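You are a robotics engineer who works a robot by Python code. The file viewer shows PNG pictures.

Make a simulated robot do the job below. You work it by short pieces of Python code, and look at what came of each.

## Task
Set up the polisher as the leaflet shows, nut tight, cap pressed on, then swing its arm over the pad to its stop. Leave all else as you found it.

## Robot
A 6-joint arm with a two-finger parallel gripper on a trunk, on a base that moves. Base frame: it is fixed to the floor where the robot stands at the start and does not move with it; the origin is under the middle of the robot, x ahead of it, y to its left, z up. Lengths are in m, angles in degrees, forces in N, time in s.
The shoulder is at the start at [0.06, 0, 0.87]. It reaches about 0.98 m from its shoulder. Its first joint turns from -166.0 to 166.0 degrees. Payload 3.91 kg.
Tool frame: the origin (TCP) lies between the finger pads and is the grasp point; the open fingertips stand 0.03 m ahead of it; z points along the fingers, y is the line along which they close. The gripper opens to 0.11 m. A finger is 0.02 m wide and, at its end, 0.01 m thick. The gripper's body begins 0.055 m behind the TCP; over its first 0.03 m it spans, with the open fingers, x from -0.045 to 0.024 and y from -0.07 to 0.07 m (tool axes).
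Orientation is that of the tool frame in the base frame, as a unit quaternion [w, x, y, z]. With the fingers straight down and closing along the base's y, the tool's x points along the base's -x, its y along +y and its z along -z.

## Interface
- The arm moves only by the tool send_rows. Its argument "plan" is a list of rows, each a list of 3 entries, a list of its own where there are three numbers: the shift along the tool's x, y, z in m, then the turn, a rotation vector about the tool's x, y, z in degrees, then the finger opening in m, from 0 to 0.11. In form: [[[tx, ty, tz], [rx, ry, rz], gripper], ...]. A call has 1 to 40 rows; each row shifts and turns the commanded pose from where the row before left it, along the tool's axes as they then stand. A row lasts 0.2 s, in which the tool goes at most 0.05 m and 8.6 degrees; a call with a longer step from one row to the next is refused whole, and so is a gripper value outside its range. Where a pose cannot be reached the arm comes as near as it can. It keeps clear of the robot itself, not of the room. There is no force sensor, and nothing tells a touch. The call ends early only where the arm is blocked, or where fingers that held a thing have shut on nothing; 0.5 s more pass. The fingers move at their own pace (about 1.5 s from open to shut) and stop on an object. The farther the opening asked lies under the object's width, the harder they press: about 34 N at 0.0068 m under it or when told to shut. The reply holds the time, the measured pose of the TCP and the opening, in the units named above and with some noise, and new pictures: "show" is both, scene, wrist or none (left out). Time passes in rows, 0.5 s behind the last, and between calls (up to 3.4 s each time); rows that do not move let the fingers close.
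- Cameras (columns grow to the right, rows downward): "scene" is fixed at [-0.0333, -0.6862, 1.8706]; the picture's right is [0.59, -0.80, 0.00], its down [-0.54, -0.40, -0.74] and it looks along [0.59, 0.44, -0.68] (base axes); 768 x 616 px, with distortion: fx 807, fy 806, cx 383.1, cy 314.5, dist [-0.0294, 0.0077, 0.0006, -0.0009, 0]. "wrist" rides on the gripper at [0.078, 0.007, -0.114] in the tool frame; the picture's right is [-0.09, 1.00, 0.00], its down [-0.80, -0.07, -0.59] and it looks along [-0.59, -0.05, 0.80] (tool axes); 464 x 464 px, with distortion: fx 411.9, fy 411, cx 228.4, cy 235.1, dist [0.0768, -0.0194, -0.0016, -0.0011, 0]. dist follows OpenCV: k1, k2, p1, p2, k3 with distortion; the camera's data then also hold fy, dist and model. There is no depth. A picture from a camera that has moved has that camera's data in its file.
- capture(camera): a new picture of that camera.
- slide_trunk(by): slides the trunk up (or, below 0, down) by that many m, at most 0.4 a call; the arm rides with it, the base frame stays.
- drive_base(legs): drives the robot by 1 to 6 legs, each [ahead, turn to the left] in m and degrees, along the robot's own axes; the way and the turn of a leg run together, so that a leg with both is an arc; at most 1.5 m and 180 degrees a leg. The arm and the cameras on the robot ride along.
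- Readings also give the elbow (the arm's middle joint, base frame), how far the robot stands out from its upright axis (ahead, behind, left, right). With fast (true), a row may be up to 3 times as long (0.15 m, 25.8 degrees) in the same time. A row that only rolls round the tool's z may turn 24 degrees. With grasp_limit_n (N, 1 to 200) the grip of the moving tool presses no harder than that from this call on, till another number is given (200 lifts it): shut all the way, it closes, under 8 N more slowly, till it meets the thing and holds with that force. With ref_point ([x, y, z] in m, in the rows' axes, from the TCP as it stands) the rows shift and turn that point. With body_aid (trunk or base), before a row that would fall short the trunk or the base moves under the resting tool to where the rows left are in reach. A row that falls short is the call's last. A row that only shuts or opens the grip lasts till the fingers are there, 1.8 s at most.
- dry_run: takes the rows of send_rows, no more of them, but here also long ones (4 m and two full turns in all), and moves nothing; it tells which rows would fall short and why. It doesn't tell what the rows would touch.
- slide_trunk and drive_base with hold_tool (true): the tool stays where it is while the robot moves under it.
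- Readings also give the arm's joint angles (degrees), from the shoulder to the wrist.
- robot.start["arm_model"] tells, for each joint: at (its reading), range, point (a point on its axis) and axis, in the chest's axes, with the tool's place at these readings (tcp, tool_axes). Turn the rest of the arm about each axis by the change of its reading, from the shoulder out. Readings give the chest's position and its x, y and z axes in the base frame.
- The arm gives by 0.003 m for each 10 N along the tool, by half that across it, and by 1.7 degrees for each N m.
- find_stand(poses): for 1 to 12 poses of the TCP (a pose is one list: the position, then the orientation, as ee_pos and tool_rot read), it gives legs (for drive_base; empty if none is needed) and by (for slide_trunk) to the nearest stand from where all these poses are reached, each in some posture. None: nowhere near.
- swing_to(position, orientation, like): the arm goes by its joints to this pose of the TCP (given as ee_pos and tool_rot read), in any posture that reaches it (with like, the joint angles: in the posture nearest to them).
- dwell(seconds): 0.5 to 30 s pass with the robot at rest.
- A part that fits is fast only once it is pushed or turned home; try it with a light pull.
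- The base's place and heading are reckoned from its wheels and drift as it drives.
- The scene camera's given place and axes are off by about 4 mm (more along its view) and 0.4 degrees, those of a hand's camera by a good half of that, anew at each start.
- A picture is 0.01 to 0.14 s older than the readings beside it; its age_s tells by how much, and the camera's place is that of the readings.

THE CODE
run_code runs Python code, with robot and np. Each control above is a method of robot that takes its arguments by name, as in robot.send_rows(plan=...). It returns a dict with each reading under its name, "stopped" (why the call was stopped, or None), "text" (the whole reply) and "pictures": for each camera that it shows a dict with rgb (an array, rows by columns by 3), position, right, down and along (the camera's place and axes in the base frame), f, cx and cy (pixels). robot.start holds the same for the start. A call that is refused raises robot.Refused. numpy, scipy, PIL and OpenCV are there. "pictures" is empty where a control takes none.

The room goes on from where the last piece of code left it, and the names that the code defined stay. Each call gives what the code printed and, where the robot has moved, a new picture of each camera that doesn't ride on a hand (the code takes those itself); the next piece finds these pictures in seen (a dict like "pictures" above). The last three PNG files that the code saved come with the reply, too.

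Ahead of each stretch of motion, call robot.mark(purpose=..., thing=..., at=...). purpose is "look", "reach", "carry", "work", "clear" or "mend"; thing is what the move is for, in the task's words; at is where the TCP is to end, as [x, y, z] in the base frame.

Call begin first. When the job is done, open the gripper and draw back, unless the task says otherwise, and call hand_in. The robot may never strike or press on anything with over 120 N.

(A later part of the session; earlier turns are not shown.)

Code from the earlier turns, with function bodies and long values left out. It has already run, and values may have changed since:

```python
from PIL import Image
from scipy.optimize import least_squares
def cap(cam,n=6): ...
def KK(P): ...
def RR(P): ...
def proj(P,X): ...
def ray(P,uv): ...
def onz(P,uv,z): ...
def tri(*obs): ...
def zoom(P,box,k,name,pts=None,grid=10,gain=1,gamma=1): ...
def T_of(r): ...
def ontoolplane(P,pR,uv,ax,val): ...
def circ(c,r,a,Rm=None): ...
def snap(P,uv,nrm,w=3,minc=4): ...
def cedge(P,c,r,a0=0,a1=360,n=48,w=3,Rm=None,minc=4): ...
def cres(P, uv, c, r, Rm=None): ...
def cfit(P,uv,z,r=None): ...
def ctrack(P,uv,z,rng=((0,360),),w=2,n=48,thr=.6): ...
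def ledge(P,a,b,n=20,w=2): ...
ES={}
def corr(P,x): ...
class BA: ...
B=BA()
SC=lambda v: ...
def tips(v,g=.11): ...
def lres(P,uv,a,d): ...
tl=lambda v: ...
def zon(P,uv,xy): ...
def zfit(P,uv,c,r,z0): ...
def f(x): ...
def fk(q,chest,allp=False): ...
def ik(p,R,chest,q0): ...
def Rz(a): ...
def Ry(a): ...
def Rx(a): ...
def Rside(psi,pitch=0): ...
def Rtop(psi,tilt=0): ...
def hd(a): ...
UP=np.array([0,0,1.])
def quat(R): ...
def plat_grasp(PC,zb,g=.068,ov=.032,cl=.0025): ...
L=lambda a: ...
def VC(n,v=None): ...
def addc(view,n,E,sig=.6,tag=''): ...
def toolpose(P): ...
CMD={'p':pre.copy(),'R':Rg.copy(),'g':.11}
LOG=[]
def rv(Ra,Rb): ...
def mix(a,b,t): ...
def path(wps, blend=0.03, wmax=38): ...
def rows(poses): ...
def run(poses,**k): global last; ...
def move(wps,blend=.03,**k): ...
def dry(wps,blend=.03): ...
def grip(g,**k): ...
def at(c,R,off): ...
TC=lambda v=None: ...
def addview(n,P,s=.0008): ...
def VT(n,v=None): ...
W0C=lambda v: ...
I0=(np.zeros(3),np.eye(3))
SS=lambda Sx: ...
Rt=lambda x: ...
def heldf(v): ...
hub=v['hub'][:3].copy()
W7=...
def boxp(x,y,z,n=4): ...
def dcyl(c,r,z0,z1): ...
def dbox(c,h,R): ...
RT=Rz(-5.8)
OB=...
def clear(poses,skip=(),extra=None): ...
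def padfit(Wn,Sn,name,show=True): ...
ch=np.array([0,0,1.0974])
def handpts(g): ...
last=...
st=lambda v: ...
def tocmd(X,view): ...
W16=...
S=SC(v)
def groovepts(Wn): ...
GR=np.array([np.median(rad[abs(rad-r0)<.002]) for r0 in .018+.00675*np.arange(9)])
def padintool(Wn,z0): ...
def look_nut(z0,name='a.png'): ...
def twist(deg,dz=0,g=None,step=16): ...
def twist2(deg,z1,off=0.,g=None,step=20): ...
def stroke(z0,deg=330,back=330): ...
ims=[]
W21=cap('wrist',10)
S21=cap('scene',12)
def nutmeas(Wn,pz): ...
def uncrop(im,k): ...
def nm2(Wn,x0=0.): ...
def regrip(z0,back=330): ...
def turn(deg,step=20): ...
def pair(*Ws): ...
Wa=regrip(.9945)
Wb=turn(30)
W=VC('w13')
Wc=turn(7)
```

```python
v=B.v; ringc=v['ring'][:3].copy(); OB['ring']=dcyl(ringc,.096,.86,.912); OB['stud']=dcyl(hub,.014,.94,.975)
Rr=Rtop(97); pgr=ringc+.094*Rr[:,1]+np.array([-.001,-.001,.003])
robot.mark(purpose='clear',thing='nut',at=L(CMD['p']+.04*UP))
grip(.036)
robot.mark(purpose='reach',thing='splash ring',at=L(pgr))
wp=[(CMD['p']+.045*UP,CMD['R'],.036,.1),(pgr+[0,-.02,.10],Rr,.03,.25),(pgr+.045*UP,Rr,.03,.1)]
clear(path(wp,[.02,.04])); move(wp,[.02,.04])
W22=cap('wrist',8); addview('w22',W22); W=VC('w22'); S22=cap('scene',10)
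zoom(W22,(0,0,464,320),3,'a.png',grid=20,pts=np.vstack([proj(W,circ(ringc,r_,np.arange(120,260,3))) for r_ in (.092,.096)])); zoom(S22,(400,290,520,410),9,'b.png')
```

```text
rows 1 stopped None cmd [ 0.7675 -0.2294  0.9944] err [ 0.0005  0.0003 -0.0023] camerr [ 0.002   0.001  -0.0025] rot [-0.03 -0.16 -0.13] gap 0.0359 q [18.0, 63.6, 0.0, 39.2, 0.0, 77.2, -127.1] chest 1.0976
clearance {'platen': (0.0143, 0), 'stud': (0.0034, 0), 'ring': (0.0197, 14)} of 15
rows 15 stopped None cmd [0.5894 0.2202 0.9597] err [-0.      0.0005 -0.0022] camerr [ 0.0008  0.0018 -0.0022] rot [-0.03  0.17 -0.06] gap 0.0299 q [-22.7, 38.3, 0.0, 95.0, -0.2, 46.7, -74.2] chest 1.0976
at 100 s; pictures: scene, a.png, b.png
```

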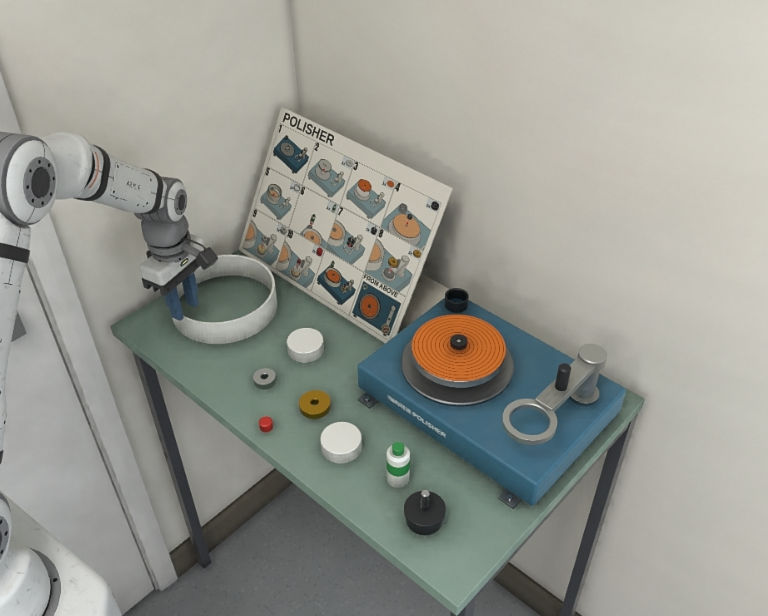

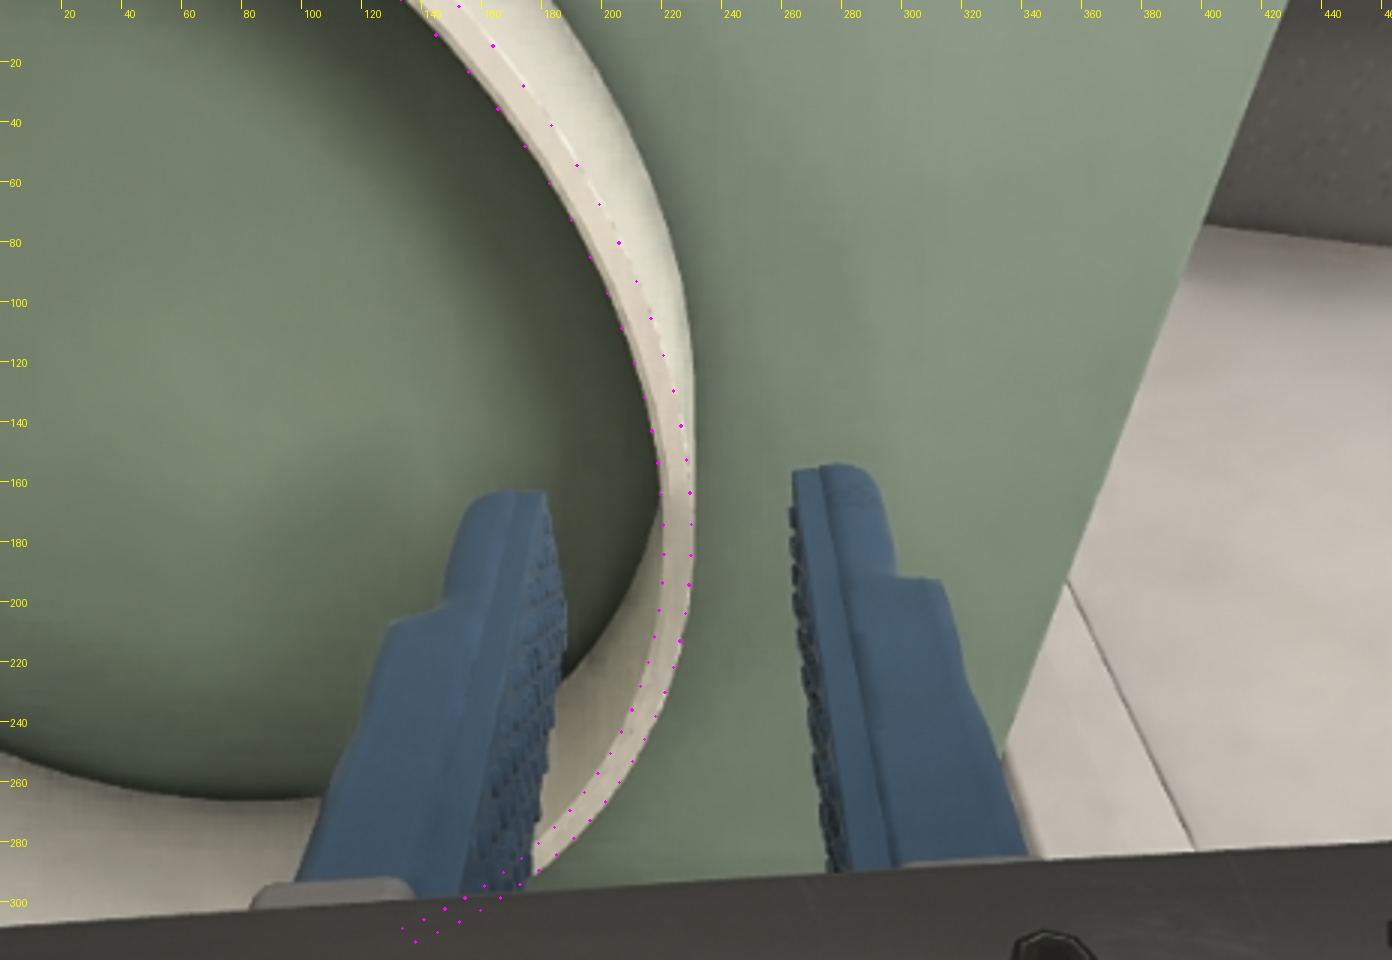

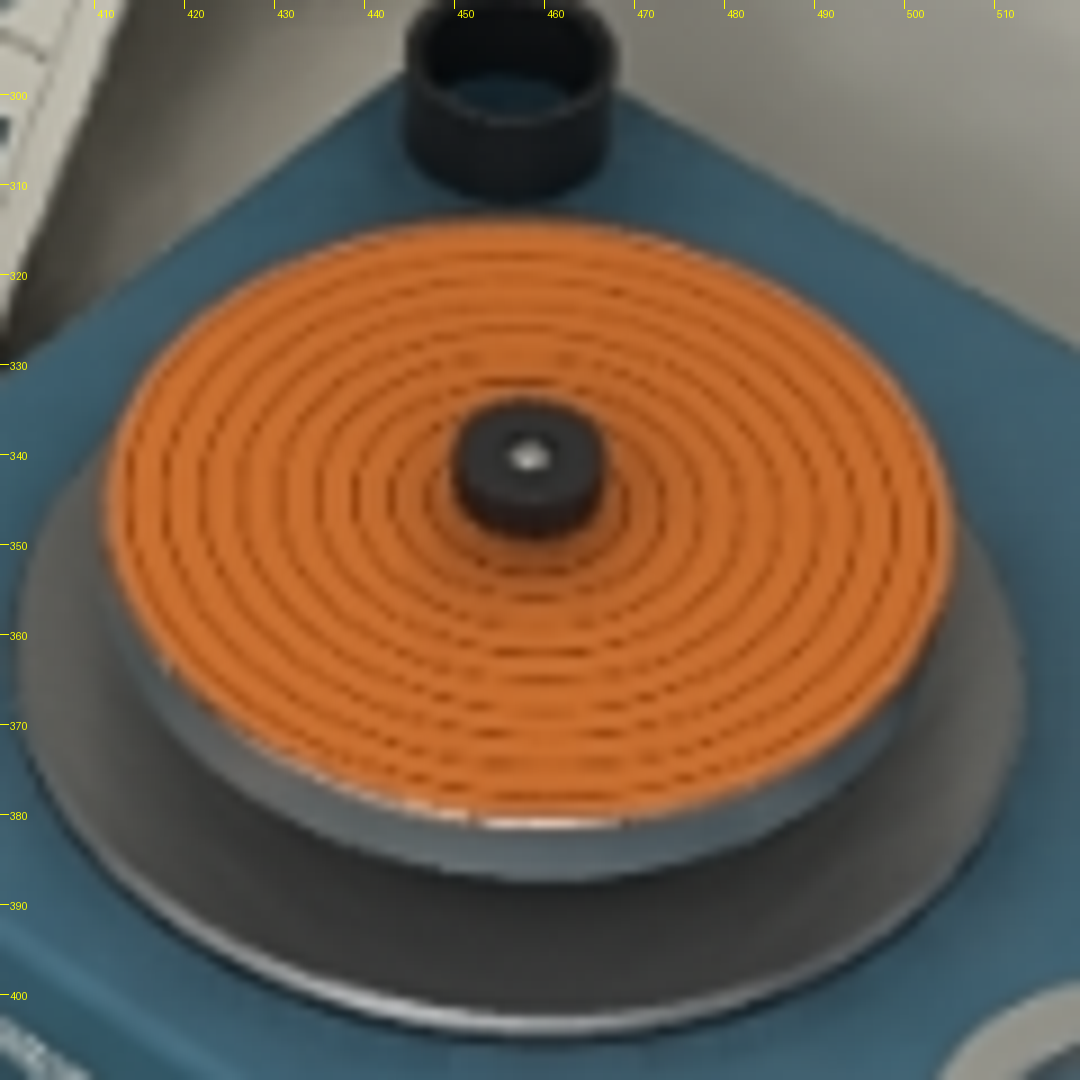

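```python
CMD['p']=CMD['p']+[0,0,-.0022]
p,R=VT('w22'); print('ring centre in tool',R.T@(ringc-p))
pgr=tocmd(ringc+.0942*Rr[:,1]+.003*UP,'w22'); print(pgr)
move([(pgr,Rr,.018,.06)]); grip(0.)
RC=np.array([0,-.094,.003]); ringpts=np.vstack([circ(RC+[0,0,z],.096,np.arange(0,360,8)) for z in (0,.05)])
Rq=Rtop(84); ctr=np.array([.7673,-.2292,0])
wp=[(at([.675,.22,1.02],Rr,RC),Rr,0,.12),(at([.695,-.06,1.05],Rtop(89),RC),Rtop(89),0,.18),(at(ctr+1.047*UP,Rq,RC),Rq,0,.15),(at(ctr+1.0*UP,Rq,RC),Rq,0,.05)]
res=clear(path(wp,[.04,.06,.012]),skip=('ring','table'),extra=ringpts)
if last['finger_gap']>.002 and min(x[0] for x in res.values())>.008:
    robot.mark(purpose='carry',thing='splash ring',at=L(at(ctr+.97*UP,Rq,RC)))
    move(wp,[.04,.06,.012])
    W23=cap('wrist',8); addview('w23',W23); W=VC('w23'); S23=cap('scene',10); p,R=VT('w23')
    zoom(W23,(0,0,464,320),3,'a.png',grid=20,pts=np.vstack([proj(W,circ(p+R@(RC+[0,0,z]),r_,np.arange(0,360,3),R)) for r_,z in ((.092,0),(.096,0),(.092,.05),(.096,.05))]))
    zoom(S23,(380,270,540,420),7,'b.png',pts=proj(S,circ(p+R@RC,.096,np.arange(0,360,6),R)))
```

```text
ring centre in tool [ 0.0007 -0.0942  0.0458]
[0.5894 0.2194 0.9147]
rows 5 stopped None cmd [0.5894 0.2194 0.9147] err [-0.0007  0.001   0.0003] camerr [ 0.0007  0.0014 -0.0003] rot [-0.18  0.12 -0.05] gap 0.0178 q [-22.6, 42.2, 0.0, 95.8, -0.2, 42.0, -74.4] chest 1.0976
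rows 1 stopped None cmd [0.5894 0.2194 0.9147] err [-0.      0.0005  0.0009] camerr [ 0.0022  0.001  -0.0005] rot [ 0.1   0.02 -0.  ] gap 0.0042 q [-22.6, 42.2, 0.0, 95.7, -0.2, 42.1, -74.3] chest 1.0976
clearance {'stud': (0.0236, 14), 'platen': (0.0171, 22), 'base': (0.027, 22)} of 23
rows 23 stopped None cmd [ 0.6738 -0.2194  1.003 ] err [ 0.0001 -0.0008 -0.0009] camerr [ 0.0001 -0.0001  0.0002] rot [-0.14  0.07  0.04] gap 0.0042 q [19.7, 45.0, 0.0, 73.9, -0.1, 61.1, -103.6] chest 1.0976
at 108 s; pictures: scene, a.png, b.png
```

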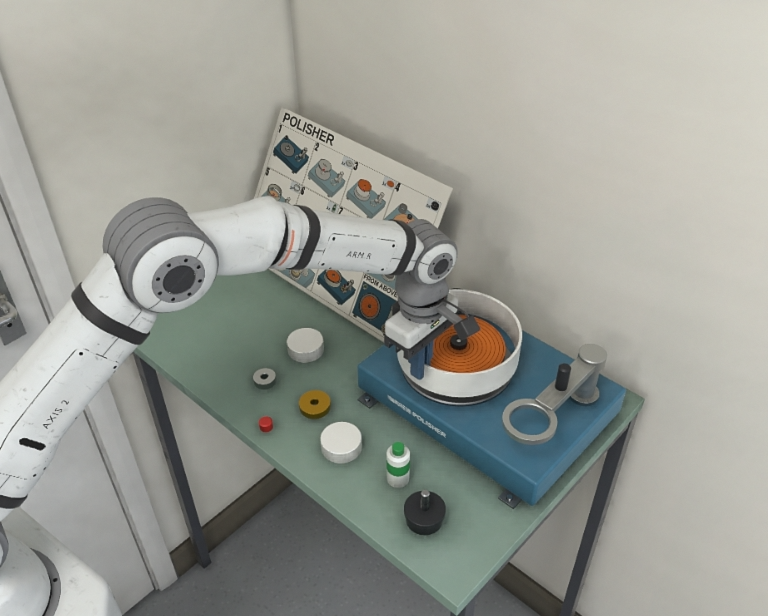

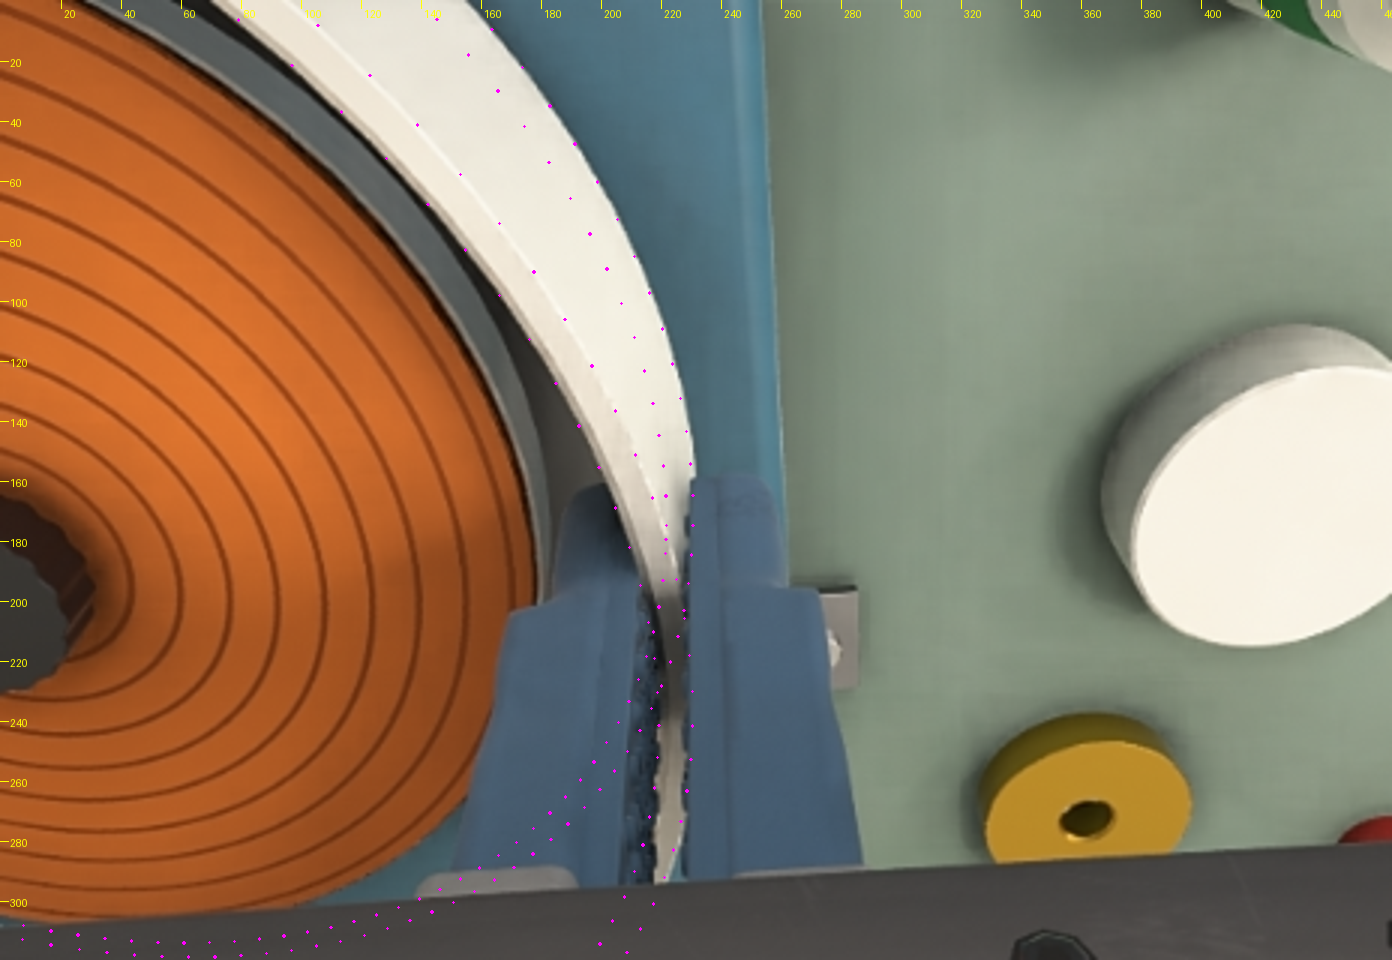

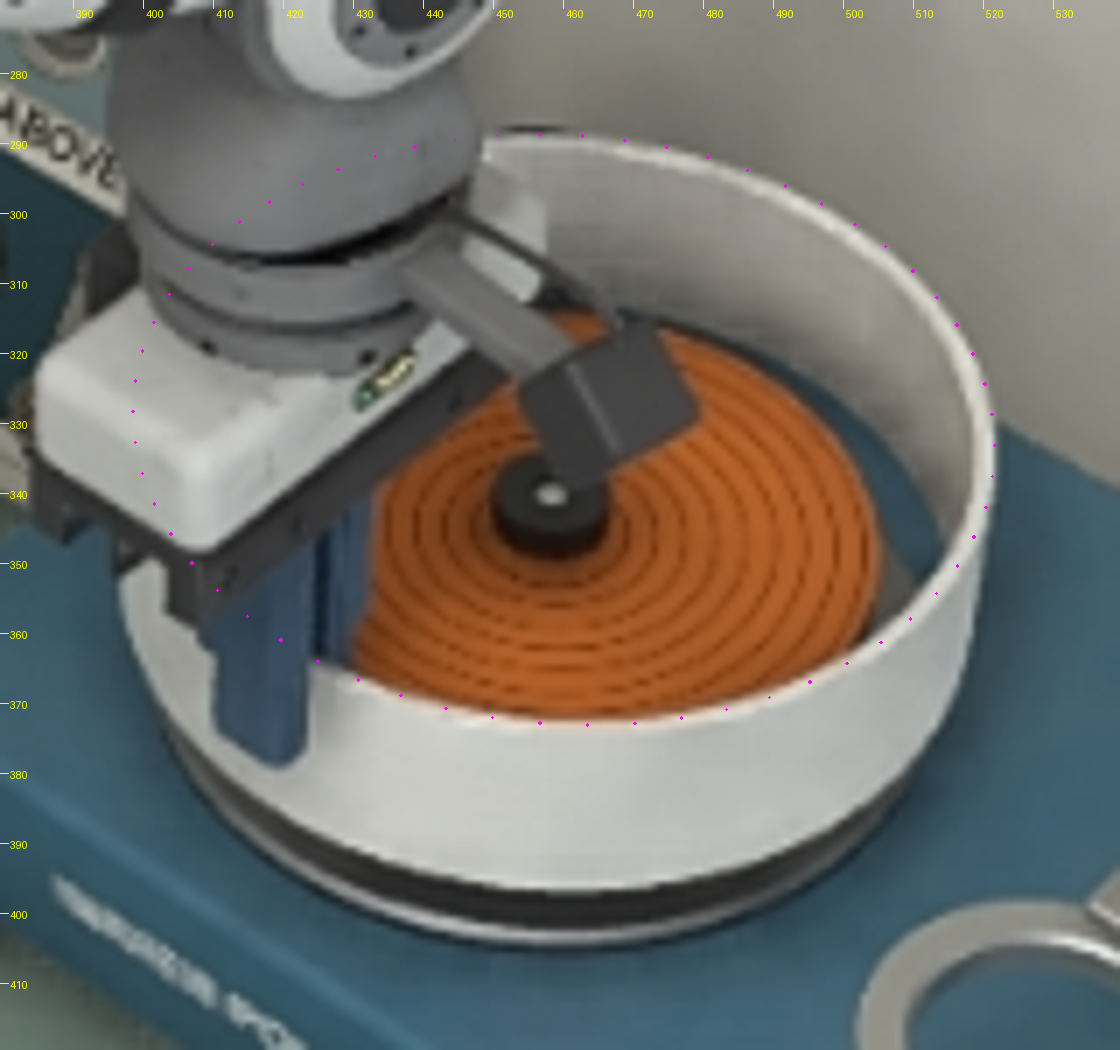

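```python
G=groovepts(W23)[::6]; G=G[G[:,0]<165]
X=onz(W,G,.9609); rr=np.linalg.norm(X[:,:2]-v['padon'][:2],axis=1); k=np.argmin(abs(rr[:,None]-GR),1); ok=abs(rr-GR[k])<.0025; G=G[ok];k=k[ok]
o=least_squares(lambda x:(np.linalg.norm(onz(W,G,x[2])[:,:2]-x[:2],axis=1)-GR[k])*1000,v['padon'][:3],x_scale=.001,loss='cauchy',f_scale=.2);print('pad in this view',o.x,np.median(abs(o.fun)),'model',v['padon'],v['hub'])
dv=o.x-np.r_[(v['padon'][:2]+v['hub'][:2])/2,v['padon'][2]]
Wc_=dict(W);Wc_['position']=W['position']-dv
c=p+R@RC
e1=cedge(W,c,.092,195,222,16,3); e2=cedge(W,c-.05*UP,.096,183,210,16,3)
e3=cedge(SS(S23),c,.096,-55,35,24,1.5); e4=cedge(SS(S23),c-.05*UP,.096,150,270,30,1.5); e5=cedge(SS(S23),c,.092,185,280,24,1.2)
def f(x):
    Q=Rt(x[3:5]);b=x[:3]-Q[:,2]*x[5]
    return np.r_[cres(Wc_,e1,x[:3]-.0005*UP,.092,Q),cres(Wc_,e2,b,.096,Q),cres(S,e3,x[:3],.0958,Q),cres(S,e4,b,.0958,Q),cres(S,e5,x[:3],.0922,Q),(x[5]-.05)/.001]
o=least_squares(f,np.r_[c,0,0,.05],x_scale=.001,loss='soft_l1',f_scale=.4);print(o.x,np.degrees(o.x[3:5]),np.std(o.fun),'predicted',c-dv)
rb_=o.x[:3]-Rt(o.x[3:5])[:,2]*o.x[5];print('bottom centre',rb_,'well',cfit(S,ES['well'],.926)[:2])
```

```text
pad in this view [ 0.7698 -0.2275  0.9603] 0.04408812594254574 model [ 0.7683 -0.2283  0.9609  0.075 ] [ 0.7677 -0.2282  0.9438  0.026 ]
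[ 0.7655 -0.2299  1.0009  0.0032  0.0034  0.0517] [0.181  0.1971] 0.31548623210872034 predicted [ 0.7655 -0.2301  1.0005]
bottom centre [ 0.7653 -0.2297  0.9492] well (array([ 0.7682, -0.228 ,  0.926 ]), np.float64(0.08987671847843862))
at 108 s; pictures: none, as the robot has not moved
```

```python
pa_=CMD['p']+[.0025,.0015,0]
move([(pa_-.012*UP,Rq,0,.03),(pa_-.0295*UP,Rq,0,.02)],.004)
def padview(Wn,name,mask=lambda G:G[:,0]<1e9):
    addview(name,Wn);W=VC(name);G=groovepts(Wn)[::4];G=G[mask(G)]
    X=onz(W,G,.9609); rr=np.linalg.norm(X[:,:2]-v['padon'][:2],axis=1); k=np.argmin(abs(rr[:,None]-GR),1); ok=abs(rr-GR[k])<.003; G=G[ok];k=k[ok]
    o=least_squares(lambda x:(np.linalg.norm(onz(W,G,x[2])[:,:2]-x[:2],axis=1)-GR[k])*1000,v['padon'][:3],x_scale=.001,loss='cauchy',f_scale=.2);return o.x-v['padon'][:3],np.median(abs(o.fun))
W24=cap('wrist',6); S24=cap('scene',10); dv,e=padview(W24,'w24',lambda G:G[:,0]<150); p,R=VT('w24');W=VC('w24'); print(dv,e,'ring top',p+R@RC-dv)
zoom(W24,(0,0,464,320),3,'a.png',grid=20,pts=np.vstack([proj(W,circ(p+R@(RC+[0,0,z]),r_,np.arange(0,360,3),R)) for r_,z in ((.092,0),(.096,.05))]))
zoom(S24,(380,270,540,420),7,'b.png',pts=np.vstack([proj(S,circ([.768,-.2281,z],.096,np.arange(0,360,6))) for z in (.92,.972)]))
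```

```text
rows 8 stopped None cmd [ 0.6763 -0.2179  0.9735] err [-0.0004 -0.0005  0.0003] camerr [ 0.0004 -0.      0.002 ] rot [-0.03 -0.05  0.36] gap 0.0042 q [19.5, 47.0, 0.0, 74.9, -0.1, 58.0, -103.1] chest 1.0982
[ 0.0031  0.0009 -0.0007] 0.039390516229958344 ring top [ 0.7671 -0.2292  0.9731]
at 109 s; pictures: scene, a.png, b.png
```

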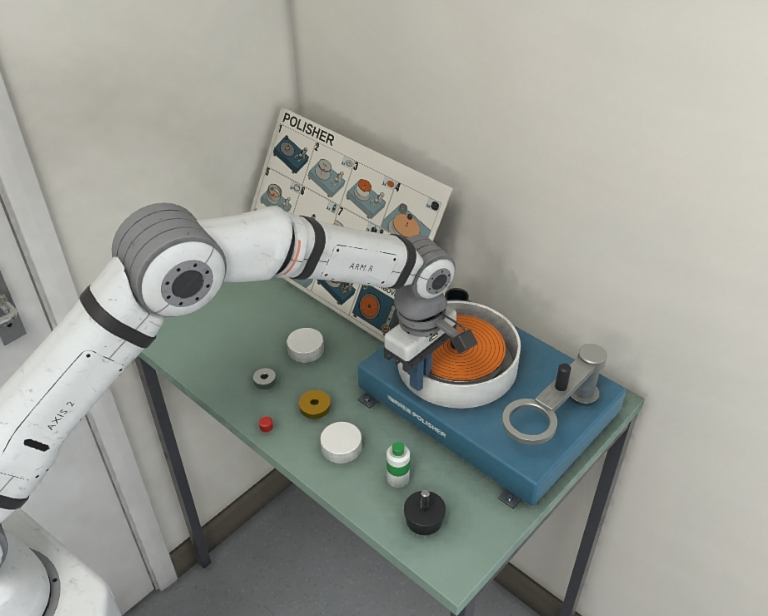

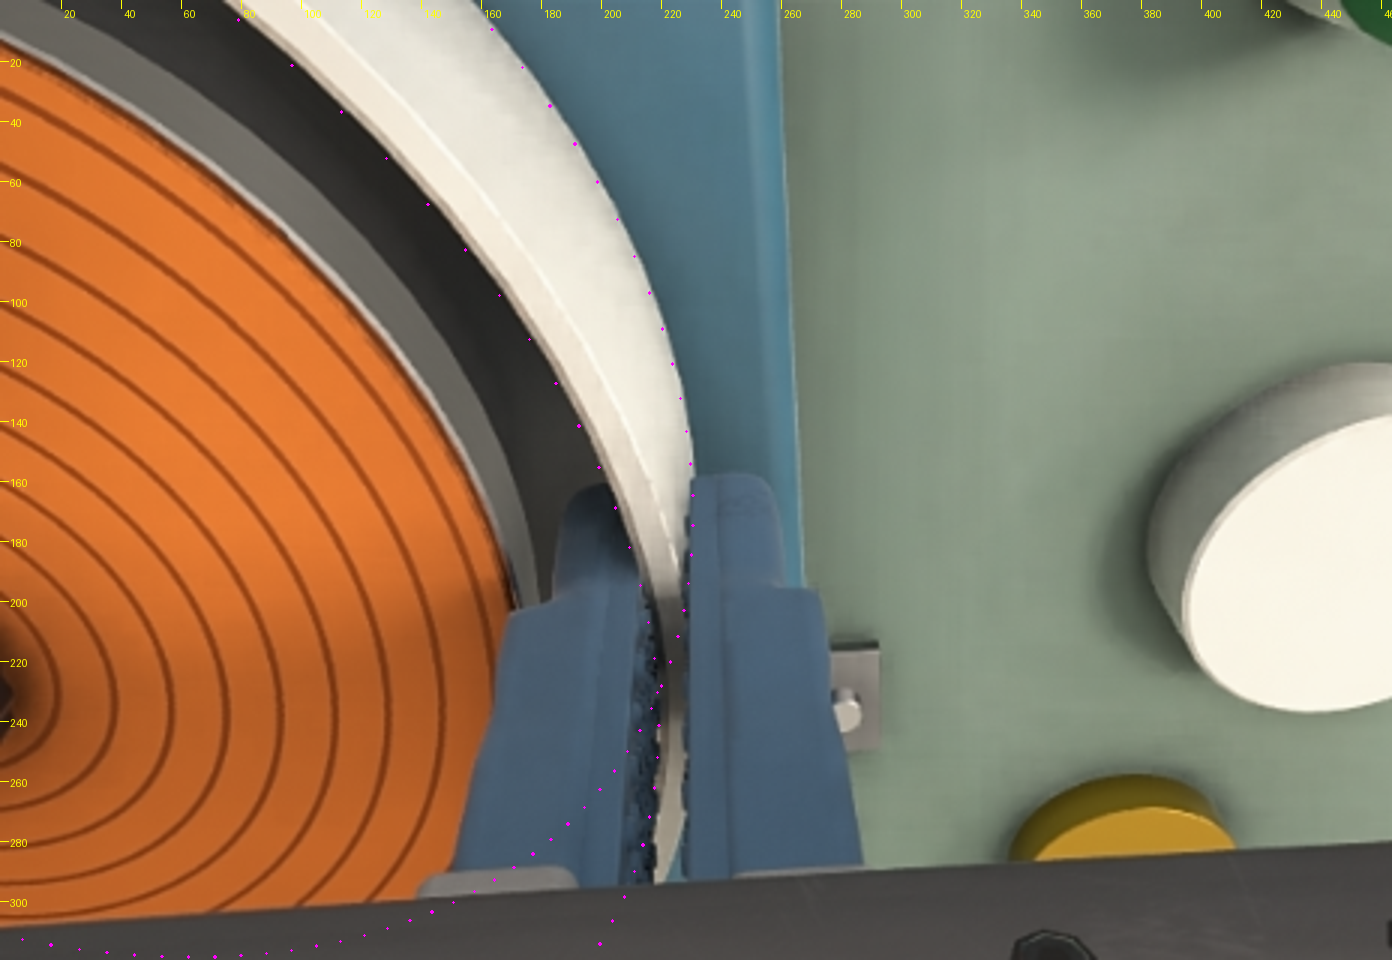

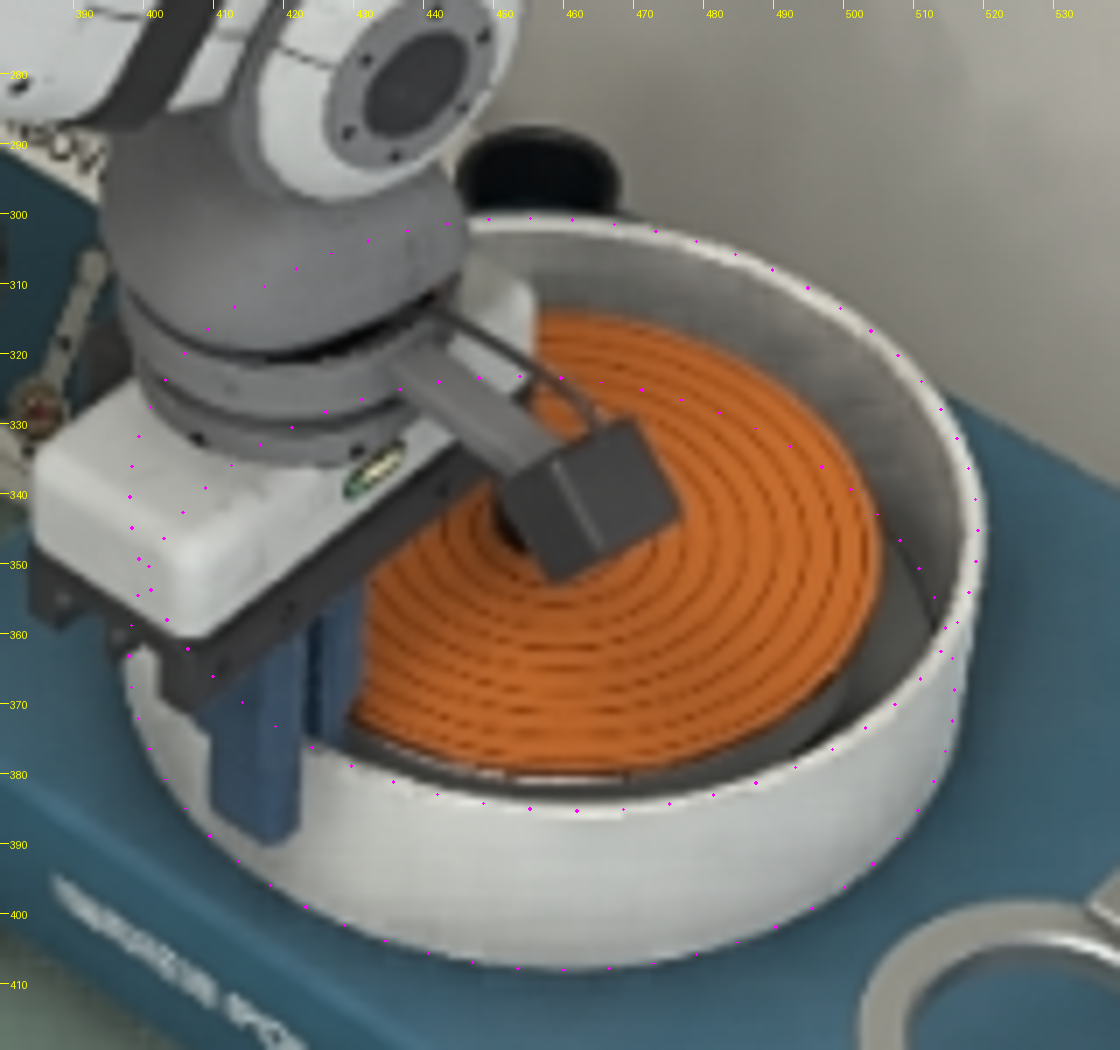

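```python
def ringfit(Wv,Sn,x0,ang=((-55,35),(150,270),(185,280))):
    x=np.array(x0,float)
    for w in (4,2):
        Q=Rt(x[3:5]);c=x[:3];b=c-Q[:,2]*.0517
        if Wv is not None: e1=cedge(Wv,c,.092,195,222,16,w,Q); e2=cedge(Wv,b,.096,183,210,16,w,Q)
        e3=cedge(SS(Sn),c,.096,*ang[0],24,1.5,Q); e4=cedge(SS(Sn),b,.096,*ang[1],30,1.5,Q); e5=cedge(SS(Sn),c,.092,*ang[2],24,1.2,Q)
        def f(x):
            Q=Rt(x[3:5]);b=x[:3]-Q[:,2]*.0517
            r=np.r_[cres(S,e3,x[:3],.0958,Q),cres(S,e4,b,.0958,Q),cres(S,e5,x[:3],.0922,Q)]
            return r if Wv is None else np.r_[r,cres(Wv,e1,x[:3]-.0005*UP,.092,Q),cres(Wv,e2,b,.096,Q)]
        o=least_squares(f,x,x_scale=.001,loss='soft_l1',f_scale=.4);x=o.x
    print('top',x[:3],'tilt',np.degrees(x[3:5]),'bottom',x[:3]-Rt(x[3:5])[:,2]*.0517,np.std(o.fun)); return x
Wc_=dict(W);Wc_['position']=W['position']-dv
ringfit(Wc_,S24,[.7685,-.229,.973,0,0]); ringfit(None,S24,[.7685,-.229,.973,0,0]); ringfit(None,S23,[.7655,-.23,1.0,0,0])
addview('w7',W7)
print('deck at well foot',[zfit(VC(n),uv,v['hub'],.0905,.92) for n,uv in (('w5',(66,140)),('w5',(55,40)),('w6',(74,40)),('w6',(84,140)),('w7',(119,40)))])
```

```text
Traceback (most recent call last):
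  File "code51", line 11, in f
    return r if Wv is None else np.r_[r,cres(Wv,e1,x[:3]-.0005*UP,.092,Q),cres(Wv,e2,b,.096,Q)]
                                        ~~~~^^^^^^^^^^^^^^^^^^^^^^^^^^^^^
  File "code5", line 30, in cres
    e=f(uv); g=np.hypot(f(uv+[.1,0])-e,f(uv+[0,.1])-e)*10; return e/g
  File "code5", line 29, in f
    d=ray(P,u)@Rm; X=o+d*(-o[2]/d[:,2])[:,None]; return np.linalg.norm(X[:,:2],axis=1)-r
      ~~~^^^^^
  File "code2", line 20, in ray
    n=cv2.undistortPoints(uv.reshape(-1,1,2),KK(P),np.array(P['dist'],float)).reshape(-1,2)
      ~~~~~~~~~~~~~~~~~~~^^^^^^^^^^^^^^^^^^^^^^^^^^^^^^^^^^^^^^^^^^^^^^^^^^^^
cv2.error: OpenCV(4.12.0) /io/opencv/modules/calib3d/src/undistort.dispatch.cpp:347: error: (-215:Assertion failed) CV_IS_MAT(_src) && CV_IS_MAT(_dst) && (_src->rows == 1 || _src->cols == 1) && (_dst->rows == 1 || _dst->cols == 1) && _src->cols + _src->rows - 1 == _dst->rows + _dst->cols - 1 && (CV_MAT_TYPE(_src->type) == CV_32FC2 || CV_MAT_TYPE(_src->type) == CV_64FC2) && (CV_MAT_TYPE(_dst->type) == CV_32FC2 || CV_MAT_TYPE(_dst->type) == CV_64FC2) in function 'cvUndistortPointsInternal'
at 109 s; pictures: none, as the robot has not moved
```

```python
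ringfit(None,S24,[.7685,-.229,.973,0,0]); ringfit(None,S23,[.7655,-.23,1.0,0,0])
ringfit(Wc_,S24,[.767,-.2298,.9735,0,0])
addview('w7',W7)
print('deck at well foot',[zfit(VC(n),uv,v['hub'],.0905,.92) for n,uv in (('w5',(66,140)),('w5',(55,40)),('w6',(74,40)),('w6',(84,140)),('w7',(119,40)))])
```

```text
top [ 0.7557 -0.2356  0.9881] tilt [0.784  1.4821] bottom [ 0.7544 -0.2349  0.9364] 0.3150356833399209
top [ 0.7673 -0.2292  0.9983] tilt [ 0.2659 -0.505 ] bottom [ 0.7678 -0.229   0.9466] 0.2914901418985961
top [ 0.7668 -0.2295  0.9739] tilt [ 0.4076 -0.1727] bottom [ 0.7669 -0.2292  0.9222] 0.3118932220161941
deck at well foot [np.float64(0.92), np.float64(0.9202), np.float64(0.9197), np.float64(0.9194), np.float64(0.9199)]
at 109 s; pictures: none, as the robot has not moved
```

```python
move([(CMD['p']-.003*UP,Rq,0,.012)])
W25=cap('wrist',6); S25=cap('scene',10); dv,e=padview(W25,'w25',lambda G:G[:,0]<150); p,R=VT('w25');W=VC('w25'); print(dv,e,'ring top',p+R@RC-dv)
Wc_=dict(W);Wc_['position']=W['position']-dv
ringfit(Wc_,S25,np.r_[p+R@RC-dv+[-.0003,-.0003,.0008],0,0])
zoom(W25,(0,0,464,320),3,'a.png',grid=20,pts=np.vstack([proj(W,circ(p+R@(RC+[0,0,z]),r_,np.arange(0,360,3),R)) for r_,z in ((.092,0),(.096,.05))]))
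zoom(S25,(380,270,540,420),7,'b.png',pts=np.vstack([proj(S,circ([.768,-.2281,z],.096,np.arange(0,360,6))) for z in (.92,.972)]))
```

```text
rows 3 stopped None cmd [ 0.6763 -0.2179  0.9705] err [-0.0004 -0.0005  0.0033] camerr [0.0004 0.0001 0.0049] rot [-0.   -0.03  0.36] gap 0.0042 q [19.5, 47.1, 0.0, 74.8, -0.1, 58.0, -103.1] chest 1.0982
[ 0.003   0.0009 -0.0006] 0.042346647343226296 ring top [ 0.7671 -0.2291  0.9731]
top [ 0.7668 -0.2295  0.9738] tilt [ 0.4037 -0.2222] bottom [ 0.767  -0.2291  0.9221] 0.30994901158870886
at 110 s; pictures: scene, a.png, b.png
```

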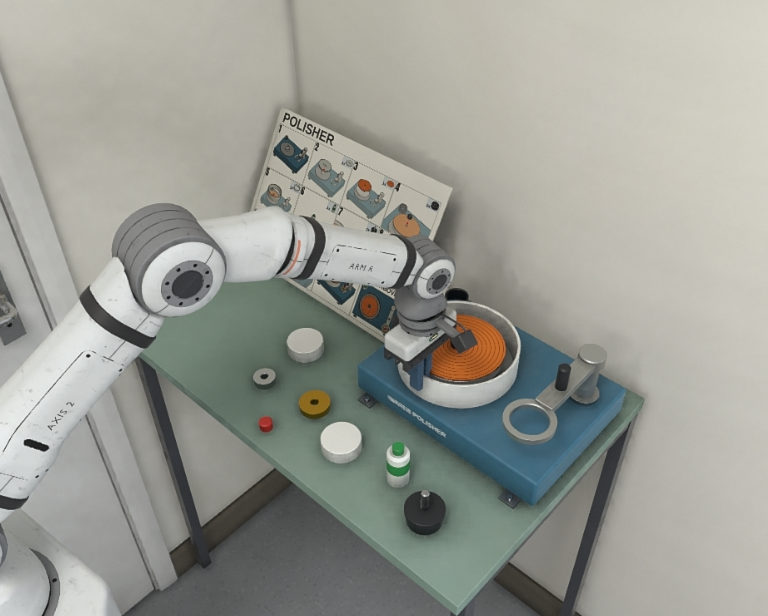

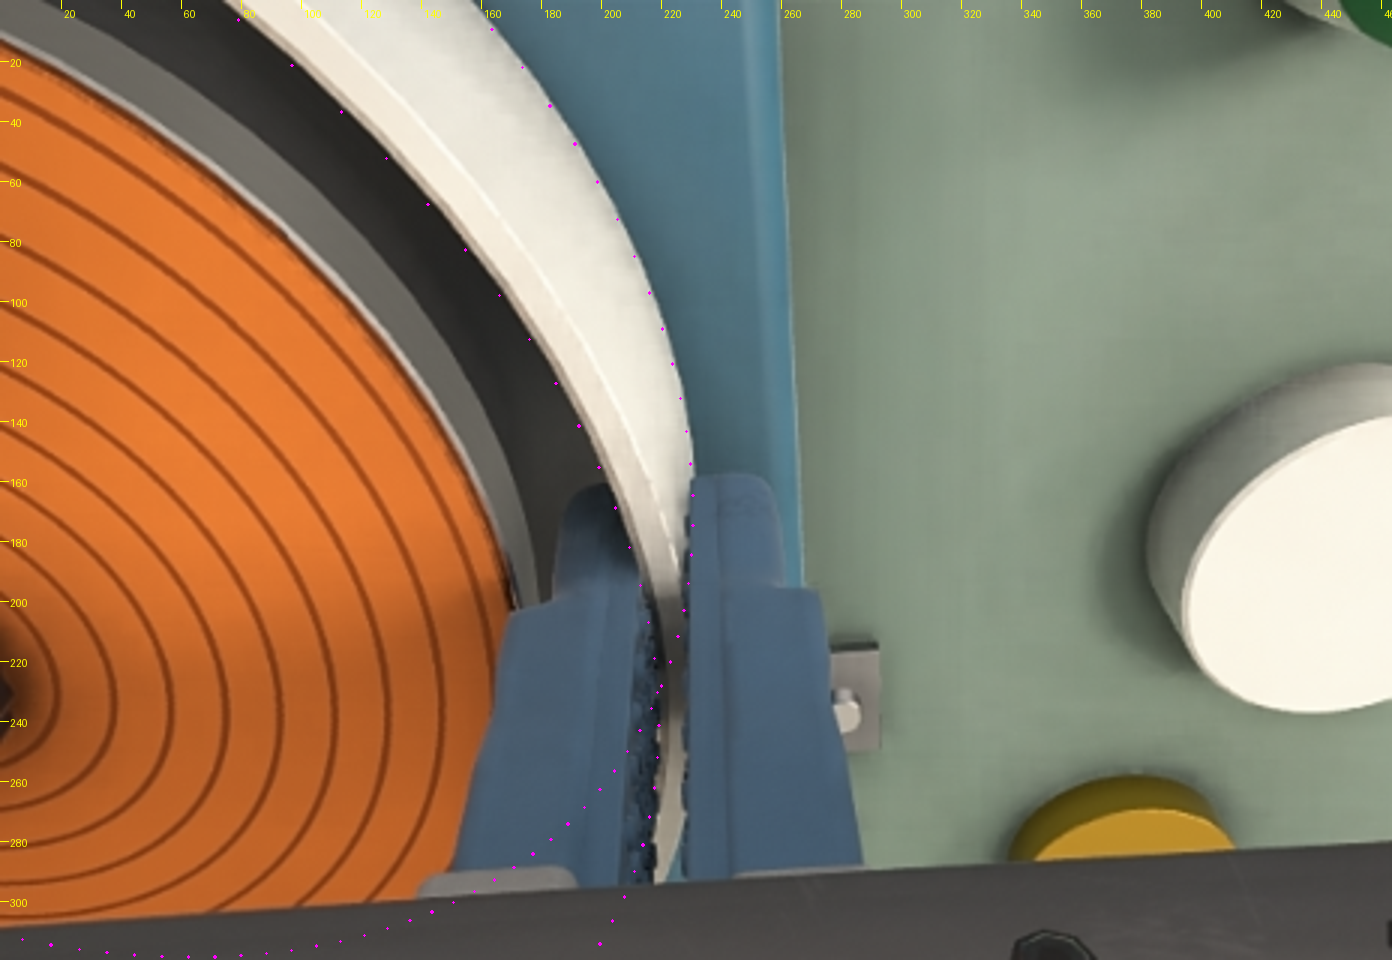

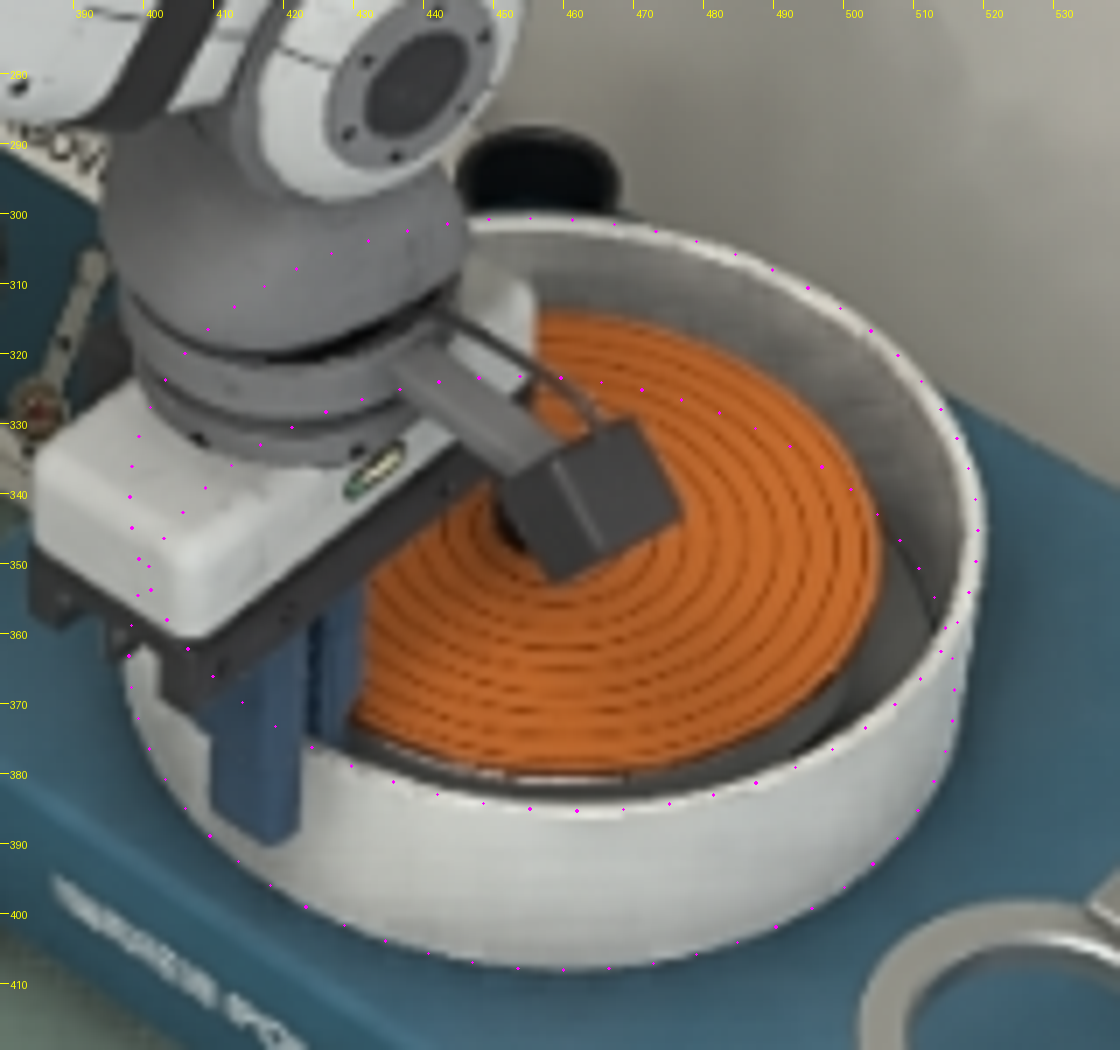

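```python
Wa=VC('w1')
a=tri((S,(388,343)),(Wa,(191.5,244)),(VC('w16'),(76,192)));print(a)
n=np.cross(ray(Wa,(191.5,244))[0],ray(Wa,(380,238.3))[0]); d=ray(S,(452.5,188))[0]; b=S['position']+d*((Wa['position']-S['position'])@n)/(d@n);print('top corner',b)
a=a[0]; u=(b-a)/np.linalg.norm(b-a); print('lean',np.degrees(np.arccos(u[2])),np.degrees(np.arctan2(u[1],u[0])))
Rl=RT@Ry(np.degrees(np.arccos(u[2]))); OB['leaflet']=dbox((a+b)/2+.205*RT[:,1],[.005,.205,np.linalg.norm(b-a)/2],Rl)
OB['prop']=dbox((a+b)/2+.205*RT[:,1]+.1*Rl[:,0],[.1,.205,np.linalg.norm(b-a)/2],Rl)
def dring(c,r0,r1,z0,z1):
    def f(X):
        a=abs(np.linalg.norm(X[:,:2]-np.array(c[:2]),axis=1)-(r0+r1)/2)-(r1-r0)/2;b=np.maximum(X[:,2]-z1,z0-X[:,2]);return np.hypot(np.maximum(a,0),np.maximum(b,0))+np.minimum(np.maximum(a,b),0)
    return f
OB['ring']=dcyl([.7675,-.2287],.096,.92,.974)
bb=cfit(S,[(386.3,478.5),(397.5,487.5),(408.6,478.5)],.861);print('bottle',bb[:2],tri((S,(397.7,446)),(VC('w8'),(318,260.5))))
hold=v['holder'][:3]
for psi in (-10,10,25,40):
    for tilt in (32,40):
        R=Rtop(psi,tilt); p_=np.r_[hold[:2],.969]-.014*R[:,2]
        print(psi,tilt,ik(p_+.07*UP,R,ch,[0,30,0,60,0,80,0])); clear([(p_,R,.046),(p_+.07*UP,R,.046)]); clear([(np.r_[bb[0][:2],.909]-.014*R[:,2],R,.055)],skip=('bottle',))
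```

```text
(array([ 0.781 , -0.0799,  0.8689]), [0.0017, 0.0056, 0.0043])
top corner [ 0.9321 -0.101   1.1227]
lean 31.017224071720204 -7.921533256112938
bottle (array([ 0.5613, -0.259 ,  0.861 ]), np.float64(0.016908827065675404)) (array([ 0.5606, -0.2596,  0.9409]), [0.0003, 0.0003])
-10 32 (array([10.1, 57.8,  0. , 46.3,  0. , 43.8, -0.1]), 0.0)
clearance {'base': (0.0288, 0), 'ring': (0.0131, 0), 'holder': (0.0108, 0), 'leaflet': (-0.0023, 0), 'prop': (0.0011, 0)} of 2
clearance {'carrier': (0.0158, 0)} of 1
-10 40 (array([10.1, 53.4,  0. , 57.9,  0.1, 28.7, -0.1]), 0.0)
clearance {'base': (0.0288, 0), 'ring': (0.0127, 0), 'holder': (0.0109, 0), 'leaflet': (0.0026, 0), 'prop': (0.0076, 0)} of 2
clearance {'carrier': (0.0169, 0)} of 1
10 32 (array([ 13.2,  59.9,   0. ,  42.1,  16. ,  49.2, -30.5]), 0.0)
clearance {'base': (0.0288, 0), 'ring': (0.0229, 0), 'holder': (0.0108, 0), 'leaflet': (0.0129, 0), 'prop': (0.0156, 0)} of 2
clearance {'carrier': (0.0227, 0), 'cpost': (0.0245, 0)} of 1
10 40 (array([ 13.9,  55.4,   0. ,  54. ,  26.3,  36.1, -40.5]), 0.0)
clearance {'base': (0.0288, 0), 'ring': (0.0181, 0), 'holder': (0.0109, 0), 'leaflet': (0.0164, 1), 'prop': (0.0163, 0)} of 2
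clearance {'carrier': (0.0226, 0), 'cpost': (0.0211, 0)} of 1
25 32 (array([ 15.1,  65.2,   0. ,  31.7,  23.3,  59.8, -47.8]), 0.0)
clearance {'base': (0.0288, 0), 'ring': (0.0294, 0), 'holder': (0.0108, 0), 'leaflet': (0.0177, 1), 'prop': (0.0164, 0)} of 2
clearance {'carrier': (0.0292, 0), 'cpost': (0.028, 0)} of 1
25 40 (array([ 16.4,  59.8,   0. ,  45.1,  34.6,  48.4, -58.7]), 0.0)
clearance {'base': (0.0288, 0), 'ring': (0.0181, 0), 'stud': (0.0171, 0), 'holder': (0.0109, 0), 'leaflet': (0.0171, 1), 'prop': (0.016, 0)} of 2
clearance {'carrier': (0.0268, 0), 'cpost': (0.0207, 0)} of 1
40 32 (array([ 16.6,  75.3,   0. ,  11.2,  27.2,  74.5, -59.2]), 6.5)
clearance {'base': (0.0288, 0), 'ring': (0.03, 0), 'holder': (0.0109, 0), 'leaflet': (0.0185, 1), 'prop': (0.0185, 0)} of 2
clearance {} of 1
40 40 (array([ 18.2,  69.7,   0. ,  25.3,  36.7,  66.2, -67.8]), 0.0)
clearance {'base': (0.0288, 0), 'ring': (0.0181, 0), 'stud': (0.0171, 0), 'holder': (0.0109, 0), 'leaflet': (0.018, 1), 'prop': (0.018, 1)} of 2
clearance {'cpost': (0.0218, 0)} of 1
at 110 s; pictures: none, as the robot has not moved
```

```python
def resync(n=2):
    e=np.mean([(l[2]-l[0]) for l in LOG[-n:]],0); print('offset',e)
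    if abs(e[2])>.0015: CMD['p']=CMD['p']+[0,0,e[2]]
robot.mark(purpose='clear',thing='splash ring',at=L(CMD['p']+.05*UP))
grip(.011)
bc=np.array([.5608,-.2593,.909]); Rb=Rtop(30,35); pgb=bc-.014*Rb[:,2]
wp=[(CMD['p']+.055*UP,Rq,.011,.08),(np.array([.58,-.25,1.035]),Rtop(55,18),.055,.2),(pgb-.04*Rb[:,2]+.025*UP,Rb,.055,.12)]
P_=path(wp,[.015,.04]); clear(P_)
run(P_[:4]) if False else None
robot.mark(purpose='reach',thing='bottle',at=L(pgb))
if 'every row' in dry(wp,[.015,.04]): run(P_)
W26=cap('wrist',8); addview('w26',W26); W=VC('w26'); S26=cap('scene',12)
zoom(W26,(0,0,464,320),3,'a.png',grid=20,pts=np.vstack([proj(W,circ(np.r_[bc[:2],z],r_,np.arange(0,360,12))) for r_,z in ((.017,.861),(.009,.941))]))
zoom(S26,(380,270,540,420),7,'b.png',pts=np.vstack([proj(S,circ([.768,-.2281,z],.096,np.arange(0,360,6))) for z in (.921,.973)]))
```

```text
rows 1 stopped None cmd [ 0.6763 -0.2179  0.9705] err [ 0.0008 -0.      0.0031] camerr [0.0009 0.0007 0.0034] rot [ 0.24  0.25 -0.23] gap 0.0107 q [19.4, 47.1, 0.0, 74.6, -0.2, 57.9, -103.4] chest 1.0981
clearance {'base': (0.0264, 0), 'ring': (-0.0197, 0), 'platen': (0.002, 0), 'bottle': (0.0207, 12)} of 13
every row is in reach
rows 13 stopped None cmd [ 0.534  -0.2748  0.9782] err [-0.0021 -0.     -0.0013] camerr [ 0.0008  0.0012 -0.0013] rot [-0.04  0.01  0.11] gap 0.0548 q [41.9, 32.1, 0.0, 110.6, 56.8, 40.5, -117.4] chest 1.0981
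at 114 s; pictures: scene, a.png, b.png
```

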